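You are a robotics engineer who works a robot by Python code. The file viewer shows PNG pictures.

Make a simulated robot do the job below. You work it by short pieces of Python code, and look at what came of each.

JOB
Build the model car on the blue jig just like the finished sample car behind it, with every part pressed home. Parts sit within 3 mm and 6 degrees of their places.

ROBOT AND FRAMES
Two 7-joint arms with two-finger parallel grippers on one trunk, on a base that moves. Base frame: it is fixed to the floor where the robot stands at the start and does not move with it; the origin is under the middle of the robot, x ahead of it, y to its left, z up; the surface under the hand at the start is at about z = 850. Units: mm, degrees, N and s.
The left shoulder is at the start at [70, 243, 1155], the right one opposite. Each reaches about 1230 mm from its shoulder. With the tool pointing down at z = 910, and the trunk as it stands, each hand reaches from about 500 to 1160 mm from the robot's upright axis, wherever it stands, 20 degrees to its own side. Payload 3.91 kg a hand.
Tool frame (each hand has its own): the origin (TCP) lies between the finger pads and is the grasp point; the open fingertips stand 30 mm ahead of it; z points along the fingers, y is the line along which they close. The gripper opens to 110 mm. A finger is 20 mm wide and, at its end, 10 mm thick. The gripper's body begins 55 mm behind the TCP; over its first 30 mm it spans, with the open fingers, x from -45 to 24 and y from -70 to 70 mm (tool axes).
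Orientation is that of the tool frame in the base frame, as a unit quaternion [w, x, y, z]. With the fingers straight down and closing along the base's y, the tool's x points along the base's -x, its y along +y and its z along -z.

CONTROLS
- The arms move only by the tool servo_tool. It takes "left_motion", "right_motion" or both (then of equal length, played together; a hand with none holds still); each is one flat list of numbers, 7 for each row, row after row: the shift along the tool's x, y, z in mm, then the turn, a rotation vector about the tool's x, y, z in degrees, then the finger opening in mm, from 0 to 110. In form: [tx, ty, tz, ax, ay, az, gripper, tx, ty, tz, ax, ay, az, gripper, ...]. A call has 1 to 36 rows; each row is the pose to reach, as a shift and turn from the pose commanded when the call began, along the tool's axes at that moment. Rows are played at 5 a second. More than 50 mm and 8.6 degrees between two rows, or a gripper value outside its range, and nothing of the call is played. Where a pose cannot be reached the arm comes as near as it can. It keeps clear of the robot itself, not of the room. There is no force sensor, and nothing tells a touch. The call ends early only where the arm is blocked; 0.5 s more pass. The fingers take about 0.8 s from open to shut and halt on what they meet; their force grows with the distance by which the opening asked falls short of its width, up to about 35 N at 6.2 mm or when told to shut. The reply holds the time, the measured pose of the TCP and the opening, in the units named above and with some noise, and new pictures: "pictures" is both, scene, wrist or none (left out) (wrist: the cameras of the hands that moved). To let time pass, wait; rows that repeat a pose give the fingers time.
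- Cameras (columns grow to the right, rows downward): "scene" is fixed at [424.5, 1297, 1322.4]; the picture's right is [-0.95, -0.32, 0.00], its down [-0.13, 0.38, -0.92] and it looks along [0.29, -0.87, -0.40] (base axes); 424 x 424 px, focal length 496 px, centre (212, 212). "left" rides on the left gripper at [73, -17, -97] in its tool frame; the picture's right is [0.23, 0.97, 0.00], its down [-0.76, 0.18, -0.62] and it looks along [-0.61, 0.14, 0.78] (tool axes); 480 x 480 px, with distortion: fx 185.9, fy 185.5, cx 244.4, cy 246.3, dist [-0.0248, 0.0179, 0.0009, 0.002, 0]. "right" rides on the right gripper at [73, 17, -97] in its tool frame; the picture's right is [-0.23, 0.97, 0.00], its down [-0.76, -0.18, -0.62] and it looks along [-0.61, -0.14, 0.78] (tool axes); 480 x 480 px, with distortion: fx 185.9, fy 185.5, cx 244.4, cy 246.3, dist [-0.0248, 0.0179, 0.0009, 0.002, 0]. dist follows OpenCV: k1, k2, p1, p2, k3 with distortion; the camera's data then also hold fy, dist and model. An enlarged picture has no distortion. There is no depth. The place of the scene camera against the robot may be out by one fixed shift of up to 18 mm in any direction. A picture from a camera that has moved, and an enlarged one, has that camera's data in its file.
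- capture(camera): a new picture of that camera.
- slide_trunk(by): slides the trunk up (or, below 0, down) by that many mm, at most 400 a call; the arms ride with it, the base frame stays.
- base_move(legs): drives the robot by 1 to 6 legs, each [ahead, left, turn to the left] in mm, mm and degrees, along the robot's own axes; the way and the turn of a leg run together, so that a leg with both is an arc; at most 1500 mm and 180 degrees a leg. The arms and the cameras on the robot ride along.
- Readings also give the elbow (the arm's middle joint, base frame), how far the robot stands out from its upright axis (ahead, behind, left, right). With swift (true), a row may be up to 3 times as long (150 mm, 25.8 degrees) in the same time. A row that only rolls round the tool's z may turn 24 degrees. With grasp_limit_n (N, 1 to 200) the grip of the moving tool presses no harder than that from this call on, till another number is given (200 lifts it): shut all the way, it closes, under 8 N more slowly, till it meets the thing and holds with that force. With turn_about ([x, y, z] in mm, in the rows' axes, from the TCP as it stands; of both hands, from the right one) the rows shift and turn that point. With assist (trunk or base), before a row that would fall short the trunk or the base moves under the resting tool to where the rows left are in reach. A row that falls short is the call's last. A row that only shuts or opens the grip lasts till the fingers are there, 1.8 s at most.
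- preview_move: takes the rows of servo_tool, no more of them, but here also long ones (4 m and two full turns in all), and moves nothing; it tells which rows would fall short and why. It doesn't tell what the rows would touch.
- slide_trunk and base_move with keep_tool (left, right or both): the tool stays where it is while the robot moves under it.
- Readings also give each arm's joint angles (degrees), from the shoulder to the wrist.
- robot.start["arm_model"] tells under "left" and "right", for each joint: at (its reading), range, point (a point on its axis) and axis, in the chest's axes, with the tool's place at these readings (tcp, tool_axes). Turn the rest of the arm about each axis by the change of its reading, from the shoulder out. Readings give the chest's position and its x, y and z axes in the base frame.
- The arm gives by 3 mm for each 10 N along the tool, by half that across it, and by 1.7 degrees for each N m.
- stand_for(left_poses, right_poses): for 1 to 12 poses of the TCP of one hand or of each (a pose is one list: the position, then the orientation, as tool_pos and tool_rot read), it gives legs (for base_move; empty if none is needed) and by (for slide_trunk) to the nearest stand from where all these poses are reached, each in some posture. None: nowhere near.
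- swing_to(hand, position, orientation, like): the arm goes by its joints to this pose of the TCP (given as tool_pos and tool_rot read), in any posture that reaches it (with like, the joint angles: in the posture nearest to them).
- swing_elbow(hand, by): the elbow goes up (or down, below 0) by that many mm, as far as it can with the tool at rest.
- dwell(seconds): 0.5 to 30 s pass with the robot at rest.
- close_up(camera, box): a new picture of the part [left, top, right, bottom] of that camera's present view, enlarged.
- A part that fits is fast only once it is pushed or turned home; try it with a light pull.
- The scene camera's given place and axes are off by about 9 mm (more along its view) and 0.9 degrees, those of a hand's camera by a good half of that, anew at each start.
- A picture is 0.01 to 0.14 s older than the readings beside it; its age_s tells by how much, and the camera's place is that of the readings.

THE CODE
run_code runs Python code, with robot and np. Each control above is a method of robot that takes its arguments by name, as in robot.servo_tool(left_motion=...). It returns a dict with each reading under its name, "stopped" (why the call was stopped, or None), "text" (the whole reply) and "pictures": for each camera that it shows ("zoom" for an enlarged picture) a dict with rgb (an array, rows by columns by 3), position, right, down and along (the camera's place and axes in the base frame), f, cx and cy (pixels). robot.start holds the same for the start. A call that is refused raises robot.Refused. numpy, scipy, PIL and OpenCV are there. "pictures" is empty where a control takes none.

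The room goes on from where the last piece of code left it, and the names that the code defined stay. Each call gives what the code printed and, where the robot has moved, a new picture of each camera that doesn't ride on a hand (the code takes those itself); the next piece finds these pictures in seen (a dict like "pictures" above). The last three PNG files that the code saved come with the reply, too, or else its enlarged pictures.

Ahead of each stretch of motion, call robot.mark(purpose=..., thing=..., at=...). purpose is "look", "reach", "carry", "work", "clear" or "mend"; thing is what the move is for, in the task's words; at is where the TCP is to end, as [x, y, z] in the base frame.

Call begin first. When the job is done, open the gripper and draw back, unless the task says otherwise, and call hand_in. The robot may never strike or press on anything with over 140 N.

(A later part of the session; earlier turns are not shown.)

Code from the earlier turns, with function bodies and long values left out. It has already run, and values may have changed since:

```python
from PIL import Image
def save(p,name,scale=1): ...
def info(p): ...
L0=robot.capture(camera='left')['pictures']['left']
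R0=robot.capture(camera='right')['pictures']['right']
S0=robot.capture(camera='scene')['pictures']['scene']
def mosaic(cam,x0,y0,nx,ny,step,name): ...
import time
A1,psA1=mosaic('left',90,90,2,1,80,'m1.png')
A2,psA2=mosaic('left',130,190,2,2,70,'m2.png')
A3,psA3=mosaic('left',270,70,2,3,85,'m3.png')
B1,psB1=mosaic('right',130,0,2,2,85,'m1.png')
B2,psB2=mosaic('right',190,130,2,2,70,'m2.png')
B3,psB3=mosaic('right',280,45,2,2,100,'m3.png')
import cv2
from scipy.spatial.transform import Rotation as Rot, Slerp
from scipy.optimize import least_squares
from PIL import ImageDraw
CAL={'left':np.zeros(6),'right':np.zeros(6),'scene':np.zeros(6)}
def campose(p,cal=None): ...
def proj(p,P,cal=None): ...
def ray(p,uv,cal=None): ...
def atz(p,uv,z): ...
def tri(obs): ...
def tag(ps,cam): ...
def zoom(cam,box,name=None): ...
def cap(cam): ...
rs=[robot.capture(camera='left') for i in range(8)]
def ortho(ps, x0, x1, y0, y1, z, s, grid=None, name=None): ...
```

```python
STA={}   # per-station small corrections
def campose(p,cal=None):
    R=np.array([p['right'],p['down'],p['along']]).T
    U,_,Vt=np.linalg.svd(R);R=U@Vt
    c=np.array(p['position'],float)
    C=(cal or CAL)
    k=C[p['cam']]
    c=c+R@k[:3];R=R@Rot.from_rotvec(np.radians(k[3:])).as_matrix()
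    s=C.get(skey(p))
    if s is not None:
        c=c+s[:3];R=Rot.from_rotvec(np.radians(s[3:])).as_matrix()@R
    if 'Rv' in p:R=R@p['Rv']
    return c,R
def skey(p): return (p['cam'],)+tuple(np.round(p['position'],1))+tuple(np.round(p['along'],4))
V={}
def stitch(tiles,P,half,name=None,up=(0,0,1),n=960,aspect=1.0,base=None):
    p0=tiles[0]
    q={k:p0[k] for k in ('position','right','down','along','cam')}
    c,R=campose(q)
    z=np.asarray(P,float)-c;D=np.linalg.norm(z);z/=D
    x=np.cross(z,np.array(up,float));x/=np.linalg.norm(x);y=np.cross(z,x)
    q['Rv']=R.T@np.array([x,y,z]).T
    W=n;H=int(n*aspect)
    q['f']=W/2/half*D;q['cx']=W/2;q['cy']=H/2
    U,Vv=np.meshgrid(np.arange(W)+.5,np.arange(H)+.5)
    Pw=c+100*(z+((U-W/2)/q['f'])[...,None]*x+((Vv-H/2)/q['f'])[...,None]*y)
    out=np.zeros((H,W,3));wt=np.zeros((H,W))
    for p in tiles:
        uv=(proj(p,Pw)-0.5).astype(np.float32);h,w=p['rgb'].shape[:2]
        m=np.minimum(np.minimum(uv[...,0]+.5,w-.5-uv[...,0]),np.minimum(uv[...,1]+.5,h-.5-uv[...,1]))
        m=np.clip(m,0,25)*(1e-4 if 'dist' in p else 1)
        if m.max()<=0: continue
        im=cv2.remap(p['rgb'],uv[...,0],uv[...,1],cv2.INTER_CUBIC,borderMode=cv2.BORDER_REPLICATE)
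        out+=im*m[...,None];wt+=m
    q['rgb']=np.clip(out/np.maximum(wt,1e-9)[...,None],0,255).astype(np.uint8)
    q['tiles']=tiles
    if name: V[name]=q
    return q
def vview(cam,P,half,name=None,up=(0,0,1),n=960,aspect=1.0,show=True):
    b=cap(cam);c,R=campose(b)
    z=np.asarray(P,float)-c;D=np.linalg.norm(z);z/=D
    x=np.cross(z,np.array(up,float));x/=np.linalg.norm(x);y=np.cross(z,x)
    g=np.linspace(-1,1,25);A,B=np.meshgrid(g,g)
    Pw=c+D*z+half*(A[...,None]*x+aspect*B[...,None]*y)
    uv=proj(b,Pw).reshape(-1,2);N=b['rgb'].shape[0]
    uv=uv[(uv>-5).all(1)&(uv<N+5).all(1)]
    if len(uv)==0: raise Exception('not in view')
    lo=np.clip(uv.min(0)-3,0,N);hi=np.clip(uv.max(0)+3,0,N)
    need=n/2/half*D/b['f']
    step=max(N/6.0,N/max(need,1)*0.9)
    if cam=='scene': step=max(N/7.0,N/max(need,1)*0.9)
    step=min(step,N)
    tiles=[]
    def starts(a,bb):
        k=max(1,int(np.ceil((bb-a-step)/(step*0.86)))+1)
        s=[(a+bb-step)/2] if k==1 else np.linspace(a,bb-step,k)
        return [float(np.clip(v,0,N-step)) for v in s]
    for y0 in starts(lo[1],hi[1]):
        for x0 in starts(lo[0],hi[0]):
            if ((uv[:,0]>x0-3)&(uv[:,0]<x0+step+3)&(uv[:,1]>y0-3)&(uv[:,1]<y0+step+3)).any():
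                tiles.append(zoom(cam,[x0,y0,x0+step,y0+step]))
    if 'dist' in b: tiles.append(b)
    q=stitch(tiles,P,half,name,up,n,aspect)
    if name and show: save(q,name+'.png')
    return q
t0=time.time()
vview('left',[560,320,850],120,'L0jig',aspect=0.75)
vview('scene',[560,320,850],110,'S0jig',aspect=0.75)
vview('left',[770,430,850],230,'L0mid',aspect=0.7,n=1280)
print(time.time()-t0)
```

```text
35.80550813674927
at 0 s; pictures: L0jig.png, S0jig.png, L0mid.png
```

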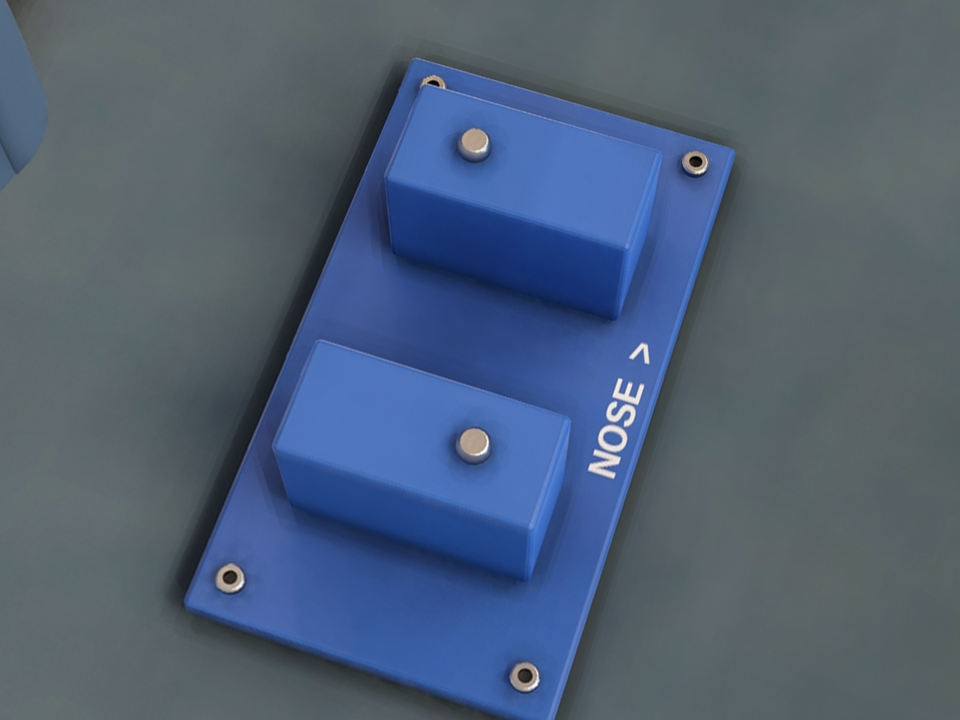

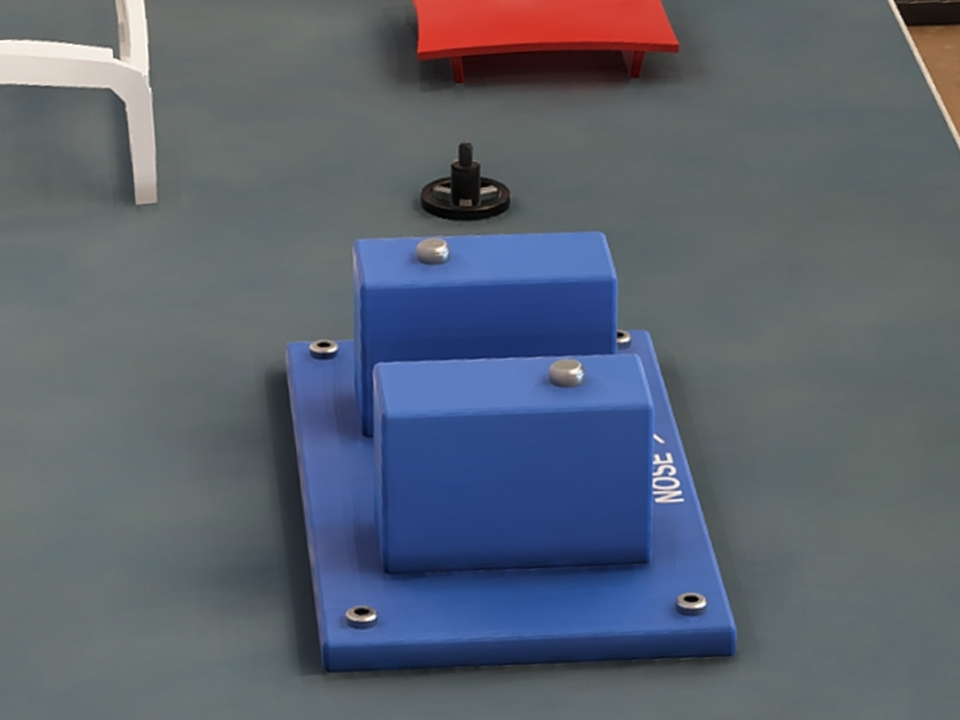

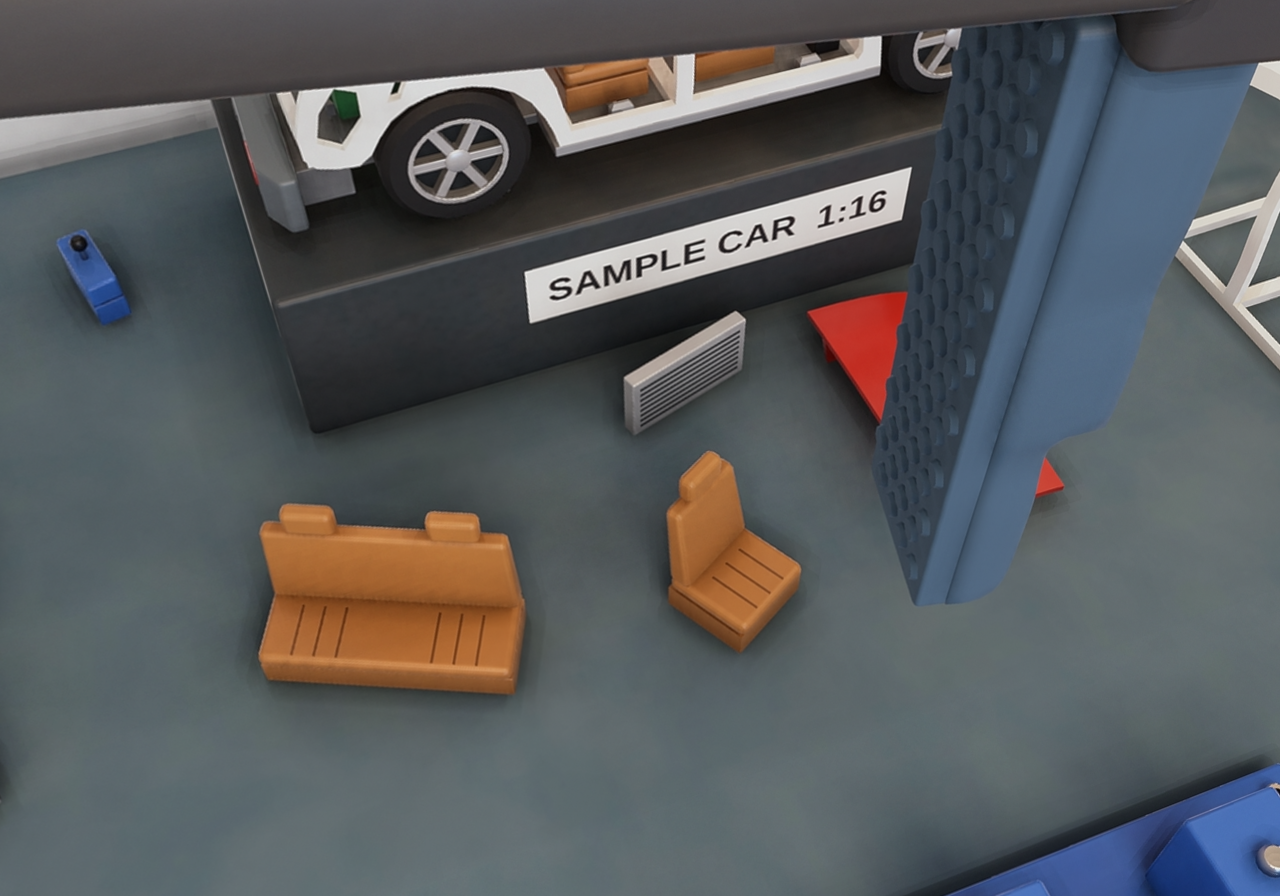

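```python
vview('scene',[770,470,870],150,'S0mid',aspect=0.75,n=1100)
vview('scene',[760,770,845],170,'S0ch',aspect=0.55,n=1280)
vview('left',[770,770,845],170,'L0ch',aspect=0.9,n=960)
```

```text
at 0 s; pictures: S0mid.png, S0ch.png, L0ch.png
```

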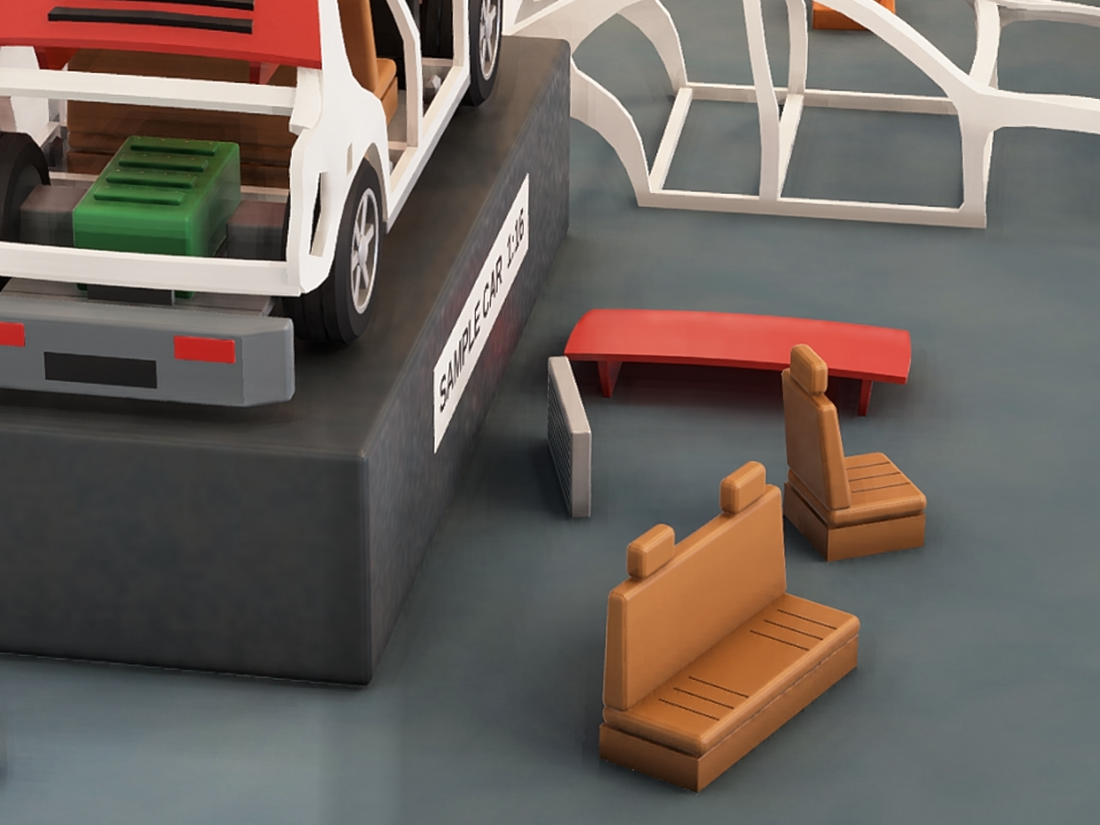

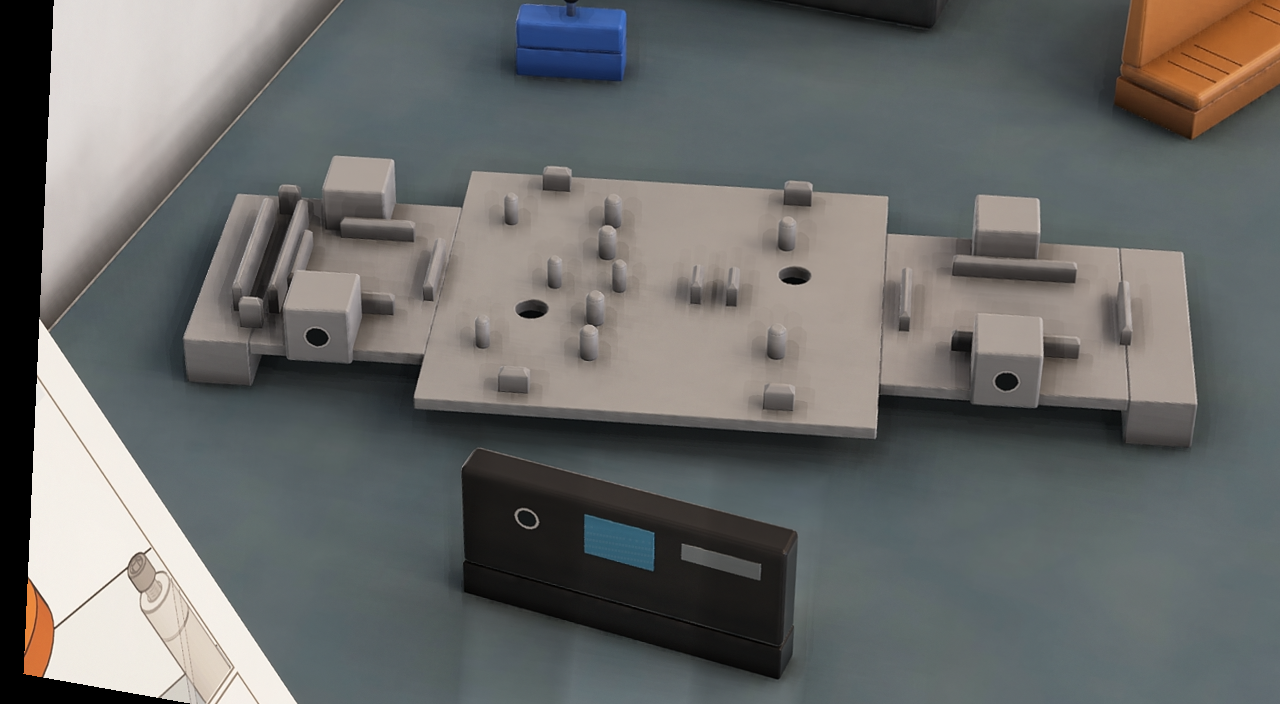

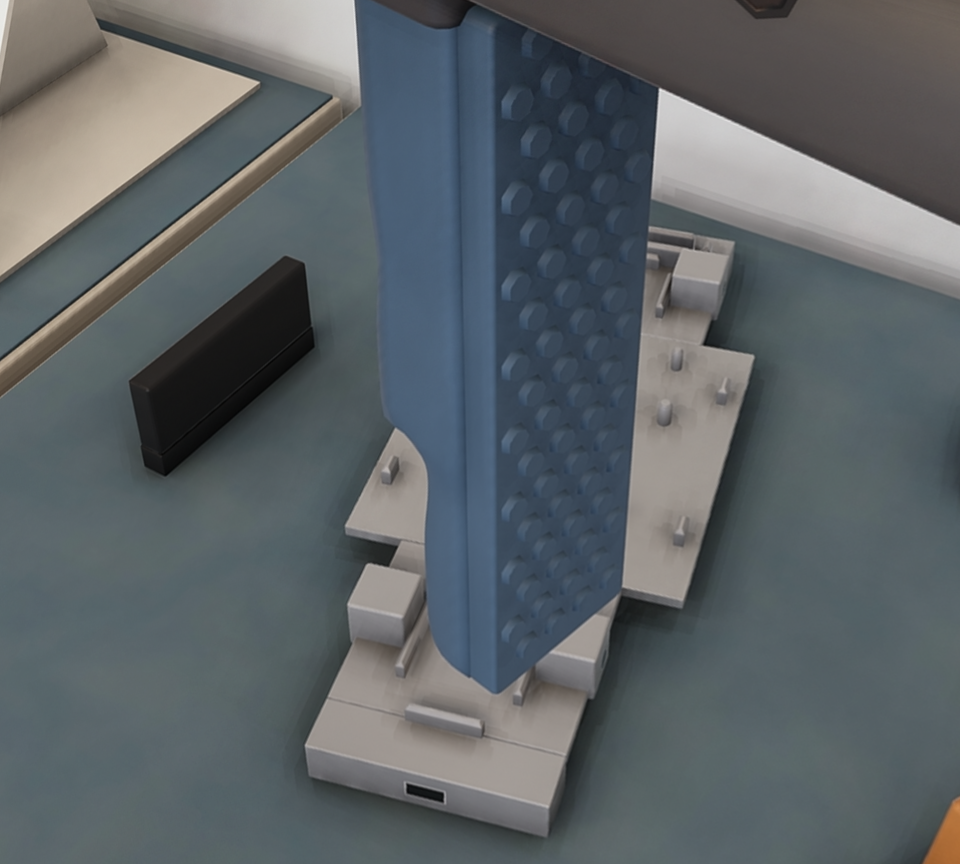

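```python
vview('scene',[720,50,860],250,'S0r',aspect=0.45,n=1280)
vview('right',[680,-20,850],200,'R0a',aspect=0.9,n=1100,up=(1,0,0))
vview('right',[850,250,860],220,'R0b',aspect=0.9,n=1100,up=(1,0,0))
```

```text
at 0 s; pictures: S0r.png, R0a.png, R0b.png
```

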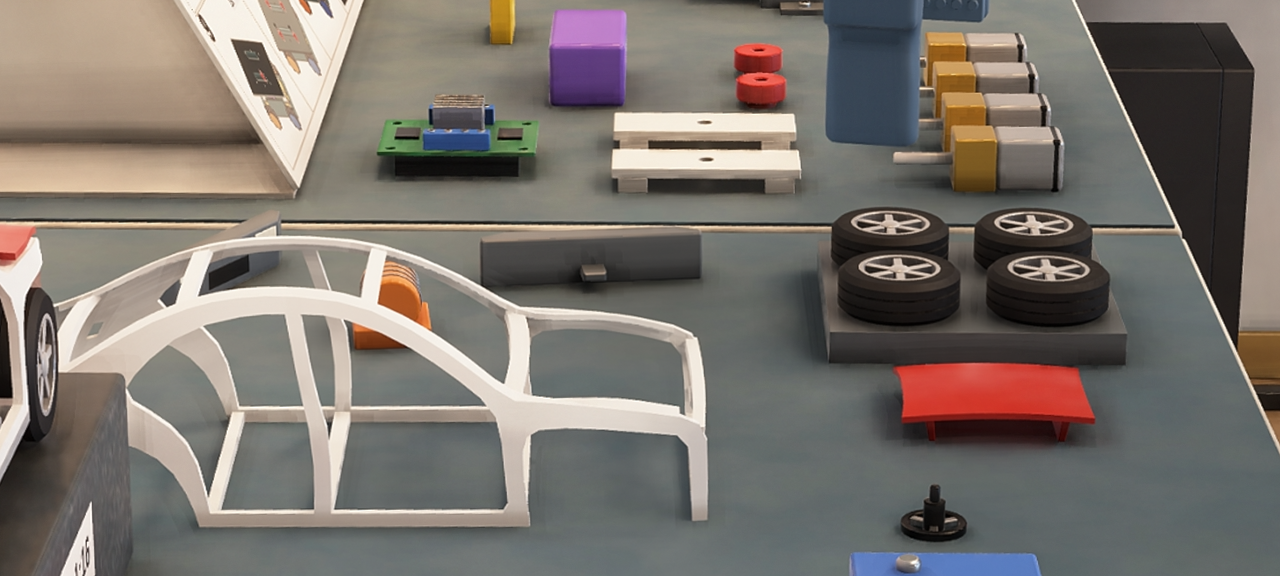

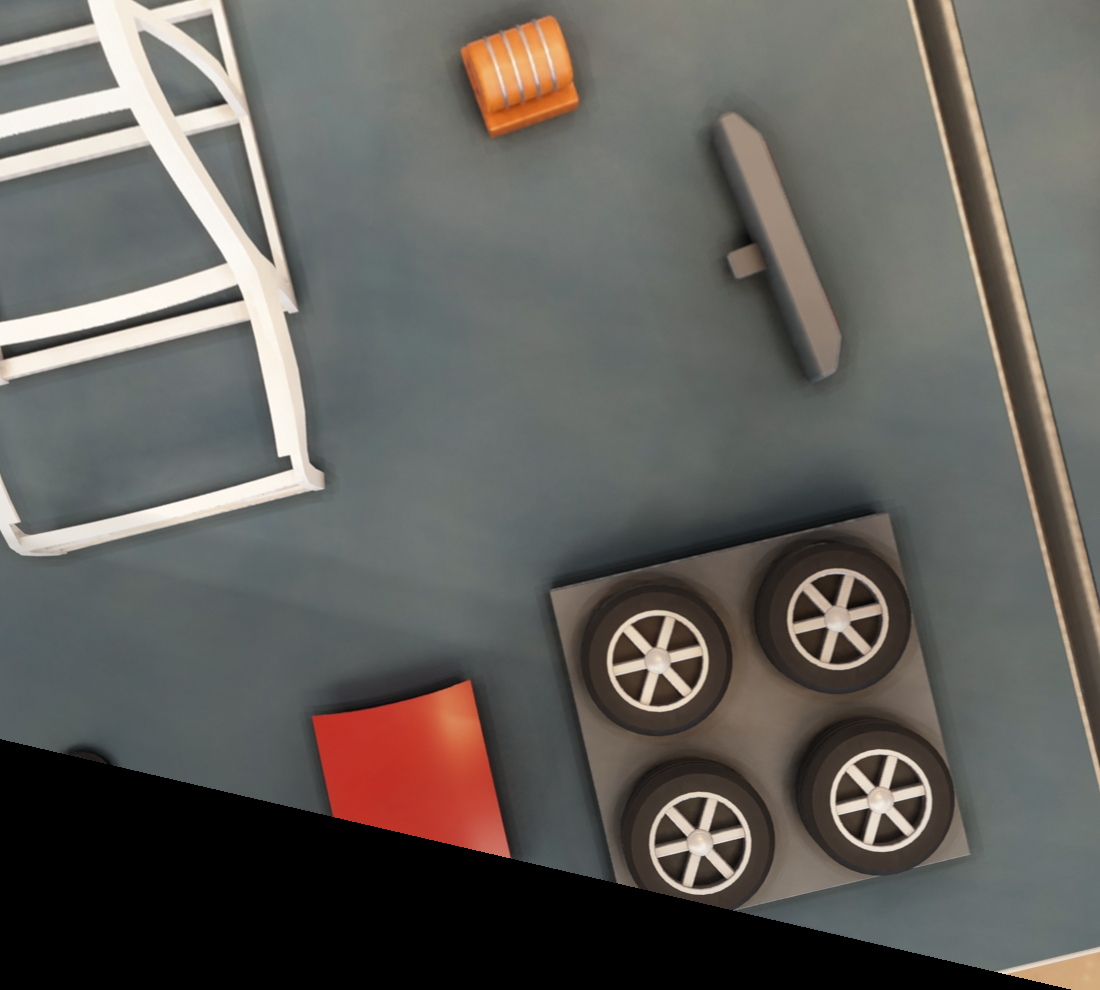

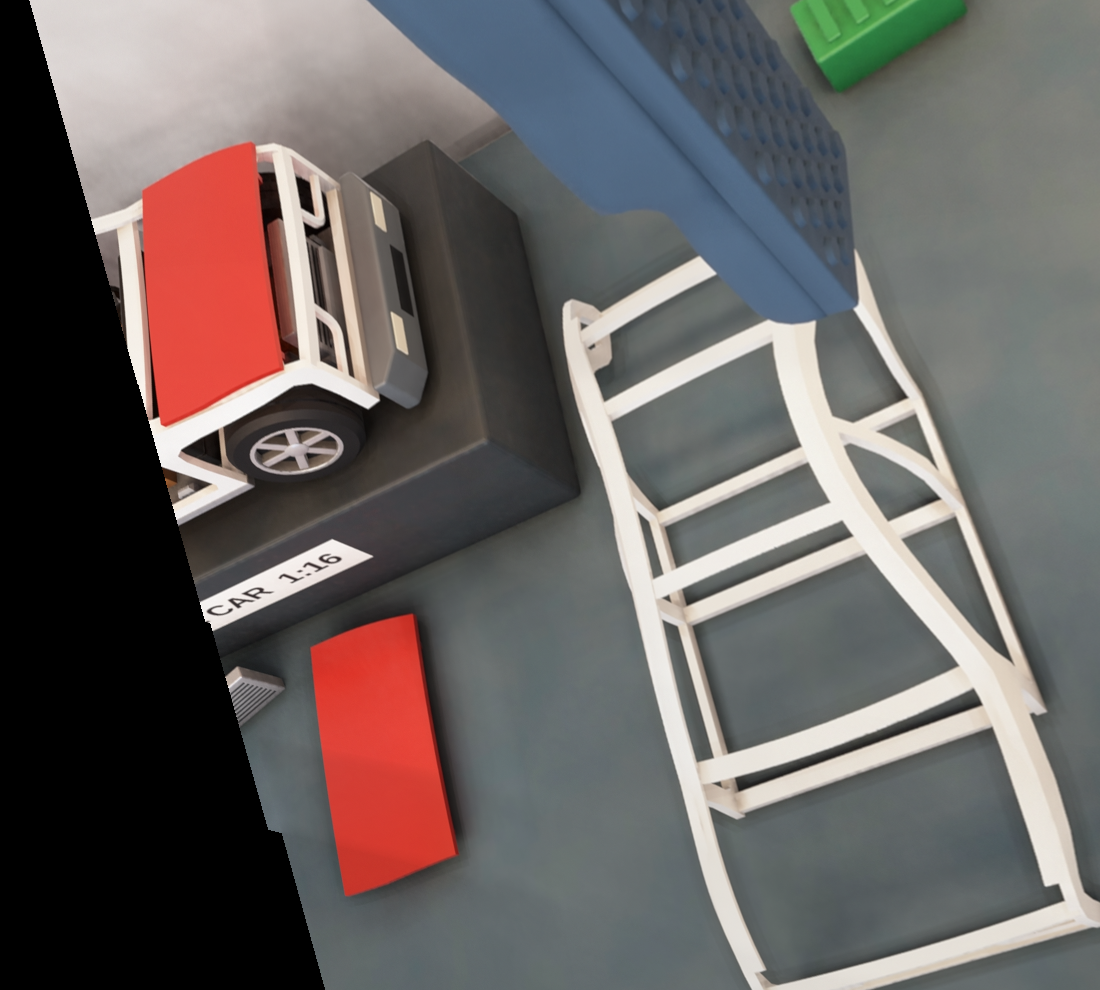

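```python
vview('scene',[440,720,850],100,'S0l',aspect=0.8,n=900)
vview('left',[440,720,850],110,'L0l',aspect=0.8,n=900)
vview('left',[720,130,860],200,'L0r',aspect=0.7,n=1100)
```

```text
at 0 s; pictures: S0l.png, L0l.png, L0r.png
```

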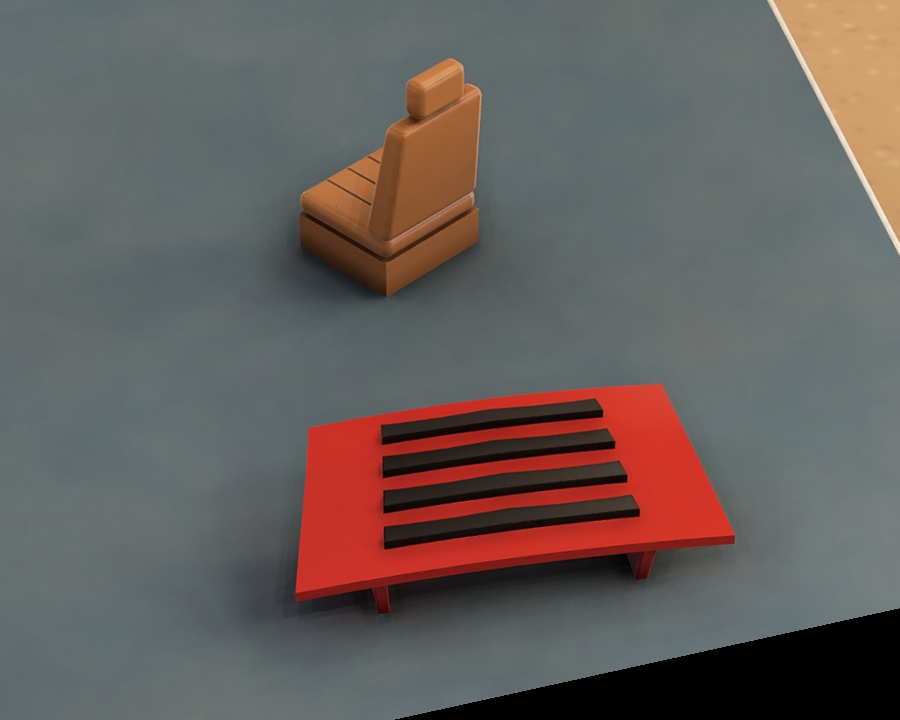

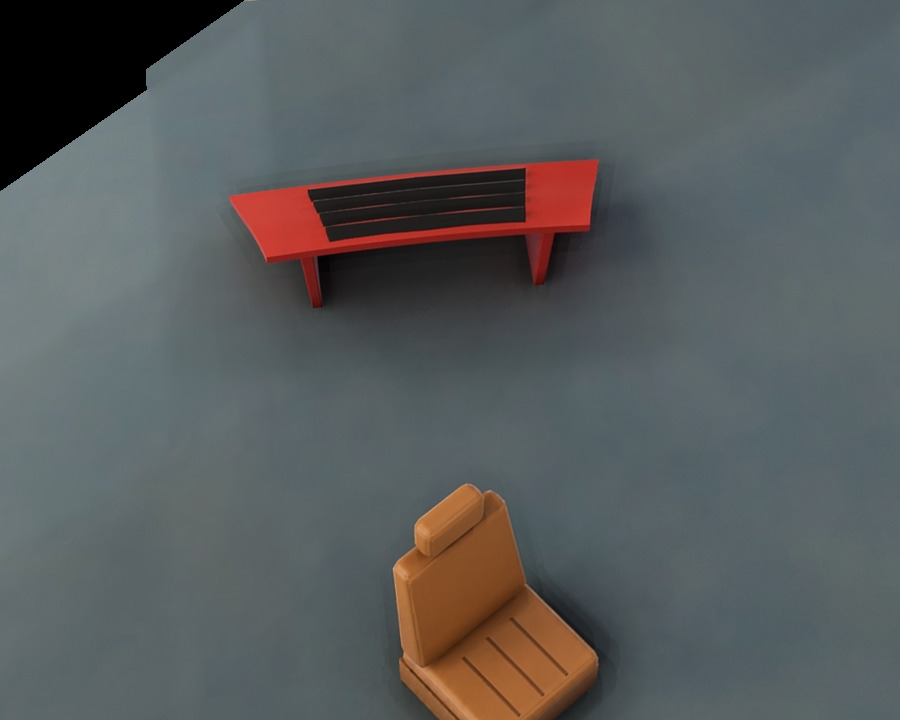

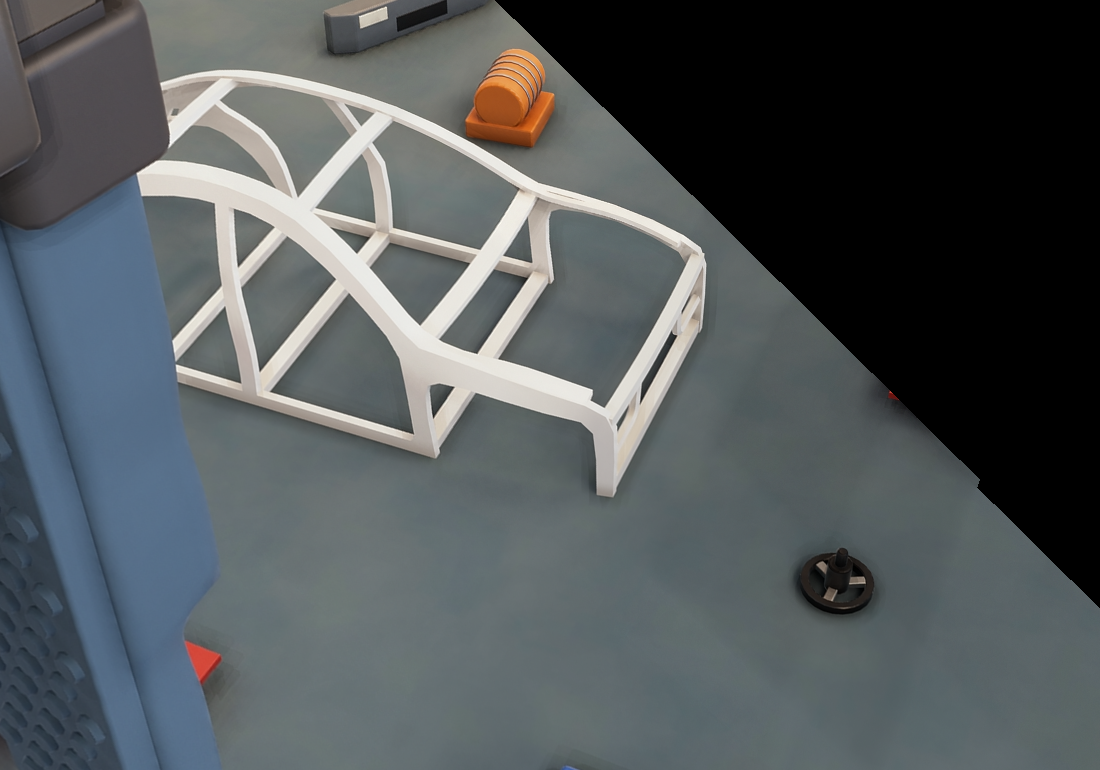

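```python
OBS={}
def ob(view,**kw):
    for k,uv in kw.items(): OBS.setdefault(k,{})[view]=np.array(uv,float)
ob('L0jig',pinF=(474,142),pinR=(473,442),sNR=(695,161),sFL=(230,577),sNL=(525,676))
ob('S0jig',pinF=(432,246),pinR=(566,367),sFR=(323,345),sFL=(361,611),sNL=(691,598),stw=(465,144))
ob('L0mid',labTL=(525,271),labBL=(529,323),labTR=(912,167),labBR=(902,219),bg1=(292,655),bg3=(337,657),bg6=(476,665),hoodFL=(807,312),hoodNR=(1063,484),T_bench=(265,679))
ob('S0mid',labTL=(433,368),labBL=(435,453),labTR=(529,173),labBR=(528,243),bg1=(718,719),bg3=(748,697),bg6=(836,630),hoodFL=(565,354),hoodNL=(906,377),hoodFR=(591,309),hoodNR=(911,331),T_bench=(698,792))
ob('R0b',labTR=(334,540),labBR=(373,556),hoodFL=(311,648),hoodNL=(345,895),hoodFR=(413,614),hoodNR=(456,850))
ob('S0ch',chFR=(472,171),chRR=(888,197),chRL=(877,429),T_ch=(1192,445))
ob('L0ch',chFR=(754,355),chRR=(684,600),chRL=(345,527),T_ch=(308,776))
ob('S0l',haA=(309,428),haB=(662,384),haC=(295,594),haD=(735,536))
ob('L0l',haA=(590,225),haB=(266,257),haC=(599,160),haD=(230,197))
ob('S0r',w1=(890,221),w2=(1032,222),w3=(899,265),w4=(1048,266),trFL=(829,335),trFR=(818,244),roofFL=(902,417),roofFR=(893,367),T_body=(708,519),T_sill=(529,526))
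ob('R0a',w1=(837,619),w2=(880,799),w3=(658,660),w4=(700,842),trFL=(551,591),trFR=(890,514),roofFL=(312,716),roofFR=(471,681))
ob('L0r',stw=(842,551),T_body=(614,496),T_sill=(436,458))
PT={};ZT=[835.]
LEVEL=[['sNR','sFL','sNL','sFR'],['pinF','pinR'],['labTL','labTR'],['labBL','labBR'],['w1','w2','w3','w4'],['chFR','chRR','chRL'],['bg1','bg3','bg6'],['trFL','trFR']]
EXTRA=[]
SIG=dict(pos=0.25,rot=0.08)
def BA(verbose=True):
    names=[k for k in OBS if len(OBS[k])>=2]
    for k in names:
        if k not in PT: PT[k]=tri([(V[v],uv) for v,uv in OBS[k].items()])[0]
    views=sorted({v for k in names for v in OBS[k]})
    sts=sorted({skey(V[v]) for v in views if V[v]['cam']!='scene'})
    keys=['left','right','scene']+sts
    x0=np.concatenate([CAL.get(k,np.zeros(6)) for k in keys]+[ZT]+[PT[k] for k in names])
    byv={v:([i for i,k in enumerate(names) if v in OBS[k]],np.array([OBS[k][v] for k in names if v in OBS[k]])) for v in views}
    idx={k:i for i,k in enumerate(names)}
    def un(x):
        cal={k:x[6*i:6*i+6] for i,k in enumerate(keys)};n=6*len(keys)
        return cal,x[n],x[n+1:].reshape(-1,3)
    def res(x):
        cal,zt,P=un(x);r=[]
        for v,(ii,uv) in byv.items(): r.append(((proj(V[v],P[ii],cal)-uv)/V[v].get('sig',1.2)).ravel())
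        for k in ('left','right'): r.append(cal[k]/np.array([3,3,3,.35,.35,.35]))
        r.append(cal['scene']/np.array([9,9,12,.6,.6,.6]))
        for k in sts: r.append(cal[k]/np.array([SIG['pos']]*3+[SIG['rot']]*3))
        r.append(np.array([(P[idx[k],2]-zt)/0.4 for k in names if k.startswith('T_')]))
        for g in LEVEL:
            z=np.array([P[idx[k],2] for k in g if k in idx])
            if len(z)>1:r.append((z-z.mean())/0.15)
        for f in EXTRA: r.append(np.ravel(f(cal,zt,{k:P[i] for k,i in idx.items()})))
        return np.concatenate(r)
    s=least_squares(res,x0,loss='soft_l1',f_scale=2.0,x_scale='jac')
    cal,zt,P=un(s.x);CAL.update({k:v.copy() for k,v in cal.items()});ZT[0]=zt
    for k,i in idx.items():PT[k]=P[i].copy()
    C=np.linalg.pinv(s.jac.T@s.jac);sd=np.sqrt(np.diag(C))
    if verbose:
        for i,k in enumerate(keys): print(k if i<3 else k[:4],CAL[k],'+-',sd[6*i:6*i+6] if i<3 else '')
        print('zt',zt,sd[6*len(keys)],'cost',s.cost,len(s.fun)-len(s.x))
        for k in names:
            e={v:np.round(np.linalg.norm(proj(V[v],PT[k])-uv),1) for v,uv in OBS[k].items()}
            if verbose>1 or max(e.values())>2.5: print(k,PT[k],{a:float(b) for a,b in e.items()})
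BA(2)
def toolpose(r,h):
    q=r[h+'_tool_rot'];return np.array(r[h+'_tool_pos'],float),Rot.from_quat([q[1],q[2],q[3],q[0]]).as_matrix()
p,R=toolpose(robot.start,'left')
vview('left',p+R@[0,55,0],45,'L0fp',up=-R[:,2],n=800,aspect=1.1)
vview('left',p+R@[0,-55,0],45,'L0fm',up=-R[:,2],n=800,aspect=1.1);
```

```text
left [-0.46 -1.29 -4.23  0.31  0.03  0.57] +- [2.64 2.47 2.93 0.2  0.18 0.2 ]
right [ 1.88  0.32  4.97 -0.23 -0.05  0.  ] +- [2.94 2.58 3.16 0.31 0.25 0.23]
scene [ 0.14 -7.77 -6.14  1.29  0.28 -0.32] +- [4.69 3.88 7.52 0.09 0.21 0.17]
('left', np.float64(466.1), np.float64(470.6), np.float64(1239.2)) [-0.02 -0.01  0.01  0.01  0.02 -0.02] +- 
('right', np.float64(665.1), np.float64(-16.6), np.float64(1302.5)) [ 0.02  0.01 -0.02 -0.   -0.01 -0.  ] +- 
zt 852.98645860766 4.322007341489599 cost 21.387108182066626 66
pinF [570.55 293.92 903.1 ] {'L0jig': 0.2, 'S0jig': 0.2}
pinR [531.93 356.98 903.11] {'L0jig': 0.2, 'S0jig': 0.2}
sFL [570.32 401.16 863.13] {'L0jig': 0.4, 'S0jig': 0.4}
sNL [500.89 385.44 863.16] {'L0jig': 0.4, 'S0jig': 0.4}
stw [583.42 146.71 869.86] {'S0jig': 0.3, 'L0r': 0.4}
labTL [801.61 462.46 906.76] {'L0mid': 0.5, 'S0mid': 0.6}
labBL [800.7  463.24 881.83] {'L0mid': 1.0, 'S0mid': 1.3}
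labTR [833.89 318.15 906.74] {'L0mid': 0.6, 'S0mid': 0.9, 'R0b': 0.1}
labBR [833.98 318.04 881.97] {'L0mid': 1.0, 'S0mid': 2.5, 'R0b': 0.6}
bg1 [685.72 547.56 867.93] {'L0mid': 0.9, 'S0mid': 0.8}
bg3 [682.79 533.9  867.9 ] {'L0mid': 0.2, 'S0mid': 0.1}
bg6 [673.69 491.76 867.9 ] {'L0mid': 0.6, 'S0mid': 0.5}
hoodFL [804.1  360.14 867.89] {'L0mid': 0.4, 'S0mid': 0.5, 'R0b': 0.4}
hoodNR [718.32 288.56 861.42] {'L0mid': 1.4, 'S0mid': 4.7, 'R0b': 1.7}
T_bench [686.6  558.95 853.09] {'L0mid': 0.5, 'S0mid': 0.3}
hoodNL [703.88 335.33 868.12] {'S0mid': 0.3, 'R0b': 0.4}
hoodFR [814.32 312.78 861.46] {'S0mid': 0.8, 'R0b': 1.0}
chFR [846.81 711.35 866.43] {'S0ch': 0.3, 'L0ch': 0.2}
chRR [739.65 656.74 866.43] {'S0ch': 0.7, 'L0ch': 1.0}
chRL [689.83 754.09 866.38] {'S0ch': 0.5, 'L0ch': 0.4}
T_ch [624.43 699.1  852.97] {'S0ch': 0.5, 'L0ch': 0.5}
haA [467.16 745.1  880.65] {'S0l': 0.0, 'L0l': 0.0}
haB [391.58 728.45 880.91] {'S0l': 0.0, 'L0l': 0.0}
haC [468.53 779.08 863.69] {'S0l': 0.1, 'L0l': 0.1}
haD [376.24 758.52 863.78] {'S0l': 0.3, 'L0l': 0.3}
w1 [ 642.79 -114.61  884.9 ] {'S0r': 0.2, 'R0a': 0.1}
w2 [ 583.47 -128.29  884.89] {'S0r': 0.3, 'R0a': 0.1}
w3 [629.31 -55.08 884.91] {'S0r': 0.3, 'R0a': 0.2}
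w4 [569.52 -68.71 884.91] {'S0r': 0.4, 'R0a': 0.2}
trFL [651.5  -19.82 864.47] {'S0r': 0.4, 'R0a': 0.3}
trFR [ 678.09 -138.4   864.45] {'S0r': 0.3, 'R0a': 0.1}
roofFL [608.23  63.19 863.29] {'S0r': 0.4, 'R0a': 0.3}
roofFR [620.41   8.08 863.24] {'S0r': 1.0, 'R0a': 0.9}
T_body [663.96 156.14 852.95] {'S0r': 0.2, 'L0r': 0.2}
T_sill [724.89 178.01 852.93] {'S0r': 0.3, 'L0r': 0.2}
at 0 s; pictures: L0fp.png, L0fm.png
```

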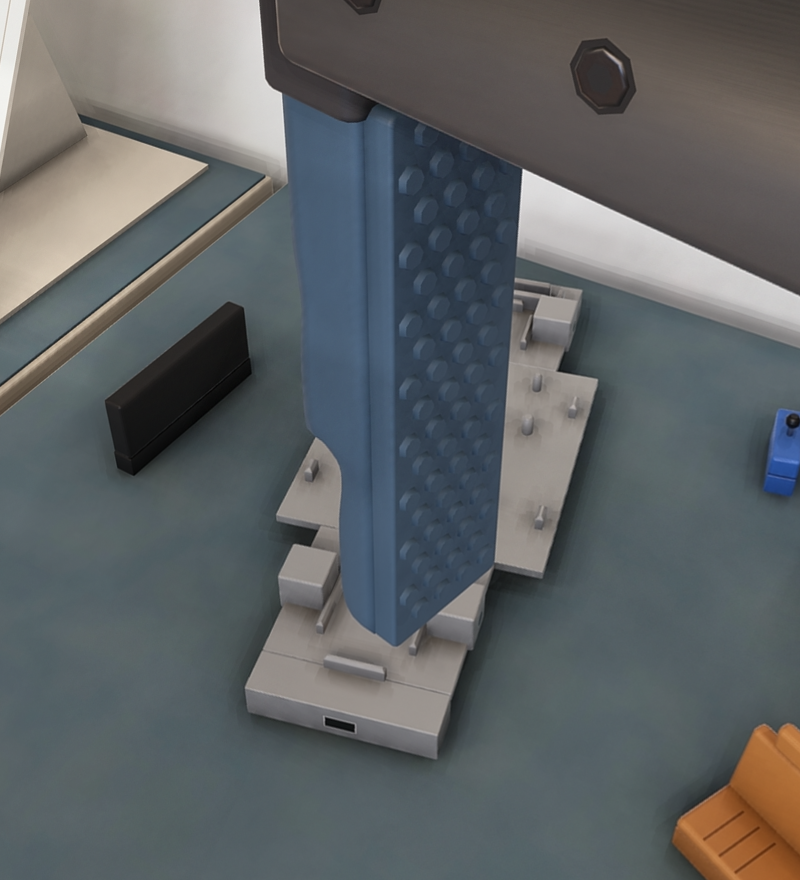

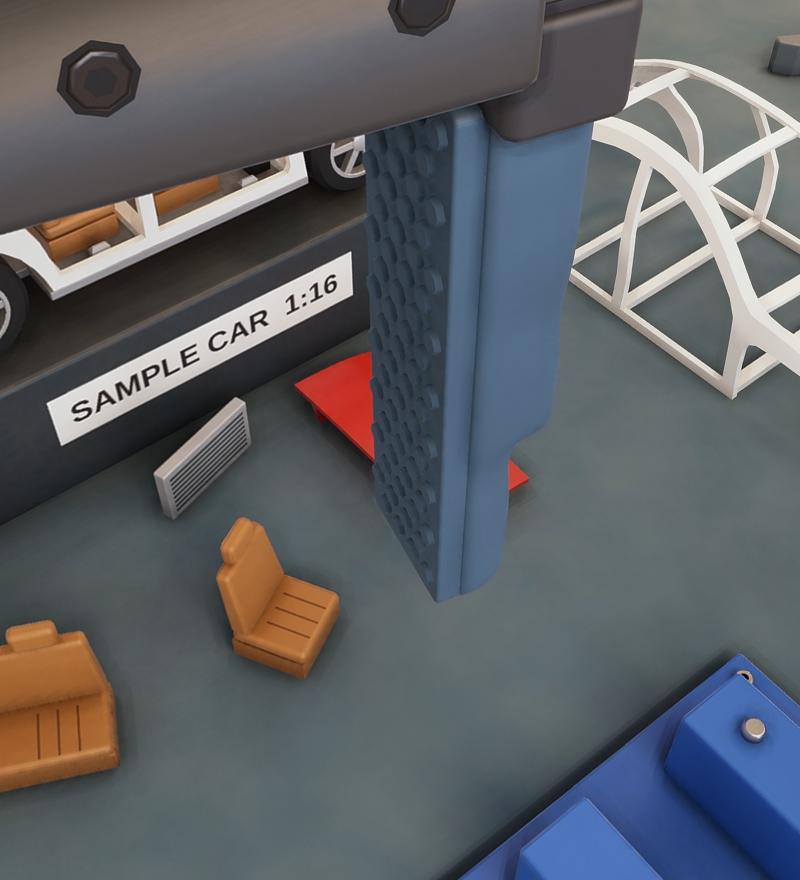

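```python
def draw(q,segs=(),pts=(),name=None,col=(255,0,255),scale=1,crop=None,labels=None):
    im=Image.fromarray(q['rgb'])
    o=np.zeros(2)
    if crop: im=im.crop(crop);o=np.array(crop[:2],float)
    if scale!=1: im=im.resize((int(im.width*scale),int(im.height*scale)),Image.BICUBIC)
    a=np.array(im)
    for s in segs:
        cc=col
        if isinstance(s,tuple) and len(s)==2 and isinstance(s[1],tuple) and len(s[1])==3 and np.ndim(s[0])==2: s,cc=s
        uv=(proj(q,np.array(s,float))-o)*scale-0.5
        if np.abs(uv).max()<1e5: cv2.polylines(a,[np.round(uv*16).astype(np.int32)],False,cc,1,cv2.LINE_AA,4)
    for i,P in enumerate(pts):
        uv=(proj(q,np.array(P,float))-o)*scale-0.5
        cv2.circle(a,tuple(np.round(uv*16).astype(int).tolist()),32,col,1,cv2.LINE_AA,4)
        if labels: cv2.putText(a,str(labels[i]),(int(uv[0])+5,int(uv[1])-5),0,0.4,col,1,cv2.LINE_AA)
    if name: Image.fromarray(a).save(name)
    return a
def fingersegs(p,R,w):
    out=[]
    for s in(1,-1):
        out.append(np.array([[10,s*w/2,-45],[10,s*w/2,30],[-10,s*w/2,30],[-10,s*w/2,-45]])@R.T+p)
        out.append(np.array([[10,s*w/2,30],[10,s*(w/2+10),30],[10,s*(w/2+10),0]])@R.T+p)
    return out
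pr,Rr=toolpose(robot.start,'right')
vview('right',pr+Rr@[0,55,0],45,'R0fp',up=-Rr[:,2],n=800,aspect=1.1,show=False)
vview('right',pr+Rr@[0,-55,0],45,'R0fm',up=-Rr[:,2],n=800,aspect=1.1,show=False)
a=[draw(V[k],fingersegs(p,R,110),crop=(250,60,650,700),scale=1.5) for k in('L0fp','L0fm')]
b=[draw(V[k],fingersegs(pr,Rr,110),crop=(200,60,600,700),scale=1.5) for k in('R0fp','R0fm')]
Image.fromarray(np.hstack(a)).save('a.png');Image.fromarray(np.hstack(b)).save('b.png')
```

```text
at 0 s; pictures: a.png, b.png
```

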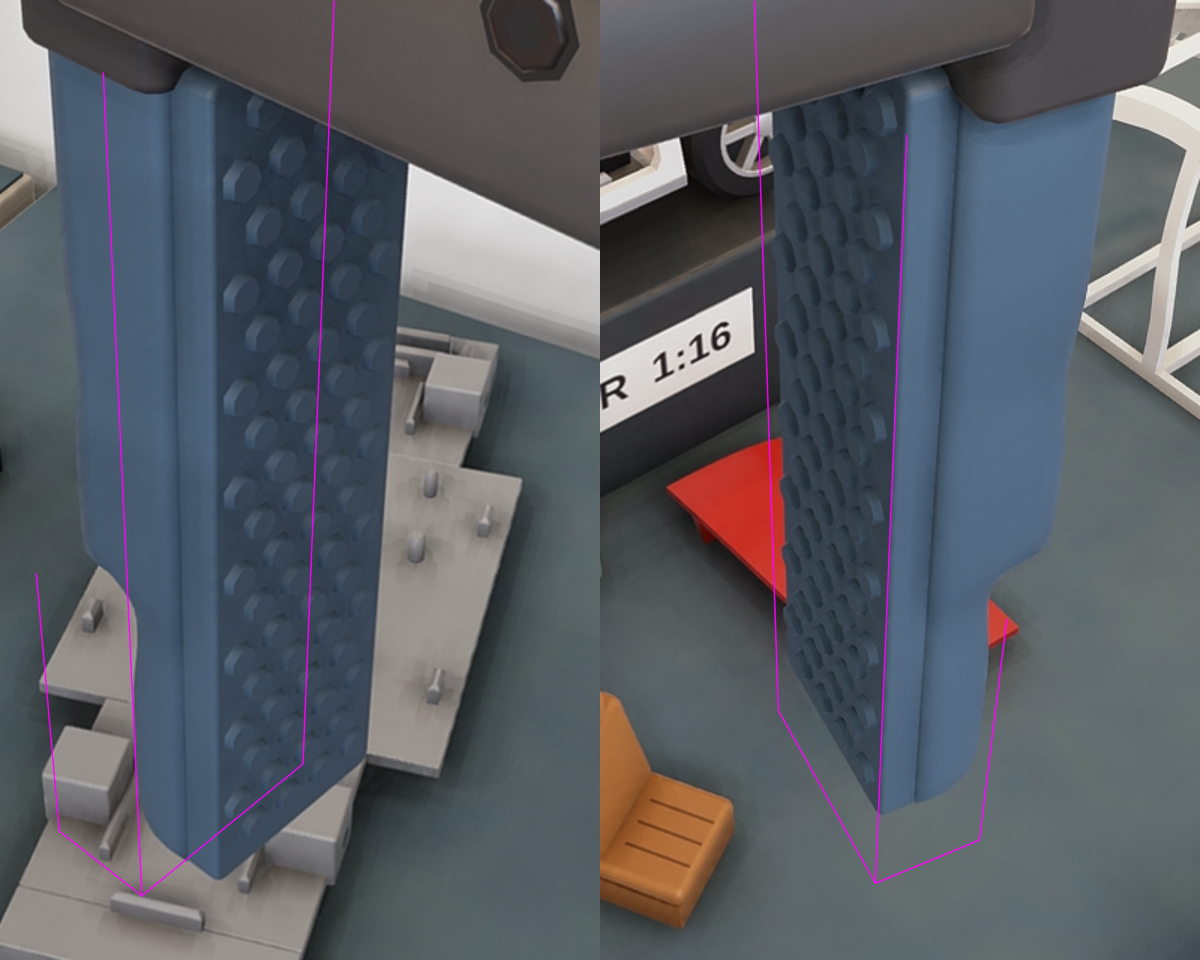

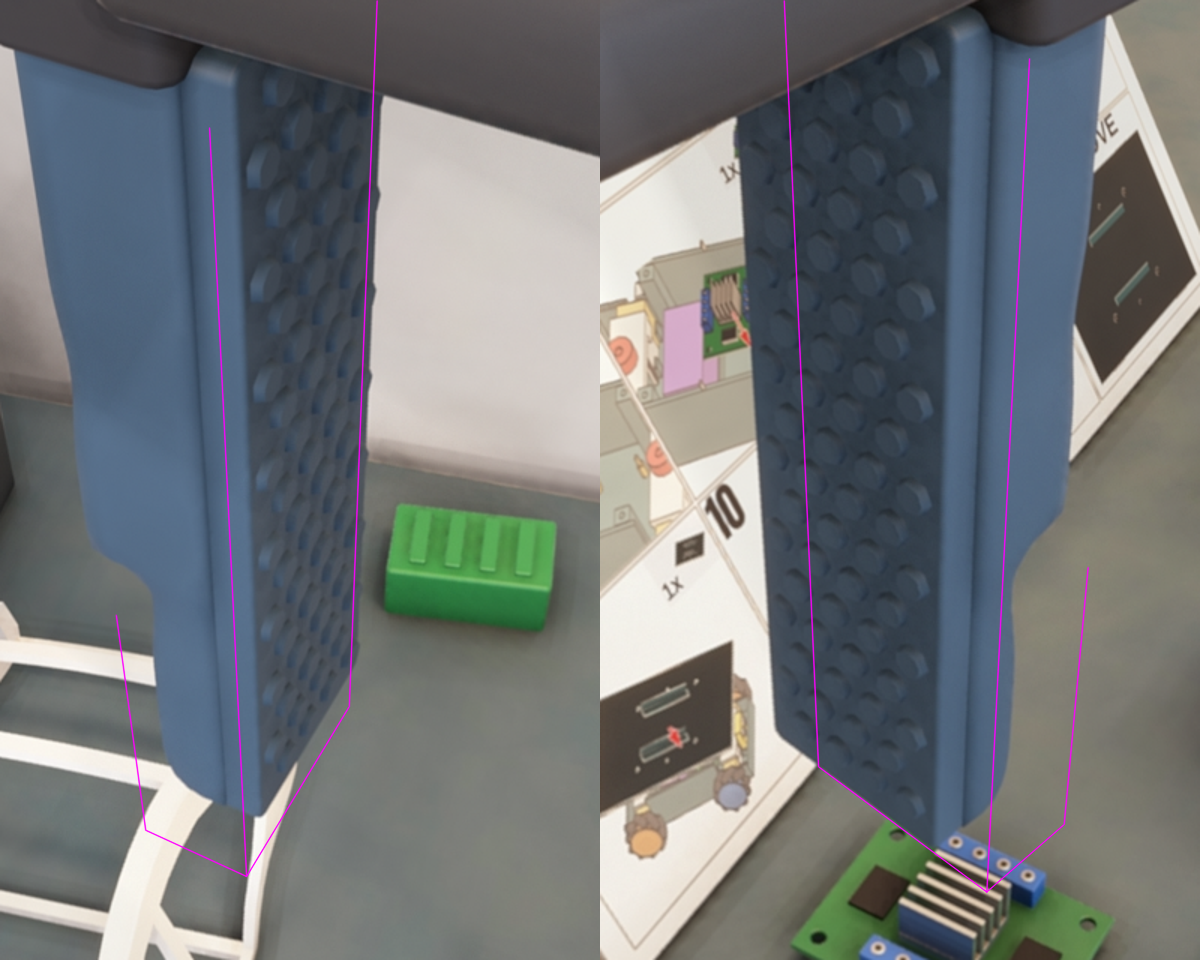

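```python
FING={'left':[('L0fp',1,(396,646.7),(494,566.7),(394.7,126.7),(522,168)),('L0fm',-1,(436.7,603.3),(376,500),(453.3,126.7),(365.3,134.7))],
'right':[('R0fp',1,(373.3,604.7),(438,505),(358.7,106.7),(454,124.7)),('R0fm',-1,(423.3,625.3),(318,546.7),(433.3,80),(291.3,138.7))]}
for h in FING:
    pp,RR=toolpose(robot.start,h)
    c0={'left':np.zeros(6),'right':np.zeros(6)}
    for v,s,a,b,c,d in FING[h]:
        o=[]
        for uv in (a,b,c,d):
            cc,dd=ray(V[v],uv,c0);cc=RR.T@(cc-pp);dd=RR.T@dd
            o.append(cc+dd*(s*55-cc[1])/dd[1])
        print(h,s,cc,o)
    def res(k):
        r=[]
        cal={h:k}
        for v,s,a,b,c,d in FING[h]:
            for xx,uv,uv2 in((10,a,c),(-10,b,d)):
                A=proj(V[v],pp+RR@[xx,s*55,30],cal);B=proj(V[v],pp+RR@[xx,s*55,-30],cal)
                r+=list(A-uv);t=(B-A)/np.linalg.norm(B-A);e=np.array(uv2)-A;r.append(t[0]*e[1]-t[1]*e[0])
        return np.array(r)
    s=least_squares(res,np.zeros(6));print(h,s.x,s.fun)
```

```text
left 1 [ 74.09 -17.2  -96.15] [array([-1.86, 55.  , 36.66]), array([-21.21,  55.  ,  36.72]), array([ -0.97,  55.  , -38.37]), array([-20.09,  55.  , -26.08])]
left -1 [ 74.09 -17.2  -96.15] [array([  3.53, -55.  ,  24.68]), array([-14.93, -55.  ,  25.29]), array([  2.63, -55.  , -42.87]), array([-15.62, -55.  , -31.02])]
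left [ 4.17 -5.81 -7.24 -0.14 -0.03  0.79] [-3.16  3.34  2.5   2.04 -3.06 -5.03  1.73  2.55 -1.51 -1.33 -2.45  3.65]
right 1 [ 74.29  17.71 -97.19] [array([10.07, 55.  , 23.54]), array([-9.04, 55.  , 24.94]), array([  9.13,  55.  , -48.79]), array([ -9.31,  55.  , -36.19])]
right -1 [ 74.29  17.71 -97.19] [array([  9.01, -55.  ,  24.55]), array([-10.18, -55.  ,  24.55]), array([  8.71, -55.  , -48.63]), array([-10.25, -55.  , -35.8 ])]
right [ 0.4  -4.91  4.22 -0.57 -0.21  0.36] [-0.71  4.78  1.83  1.26 -5.5  -3.55  3.59  1.47 -2.33 -1.81 -0.38  5.15]
at 0 s; pictures: none, as the robot has not moved
```

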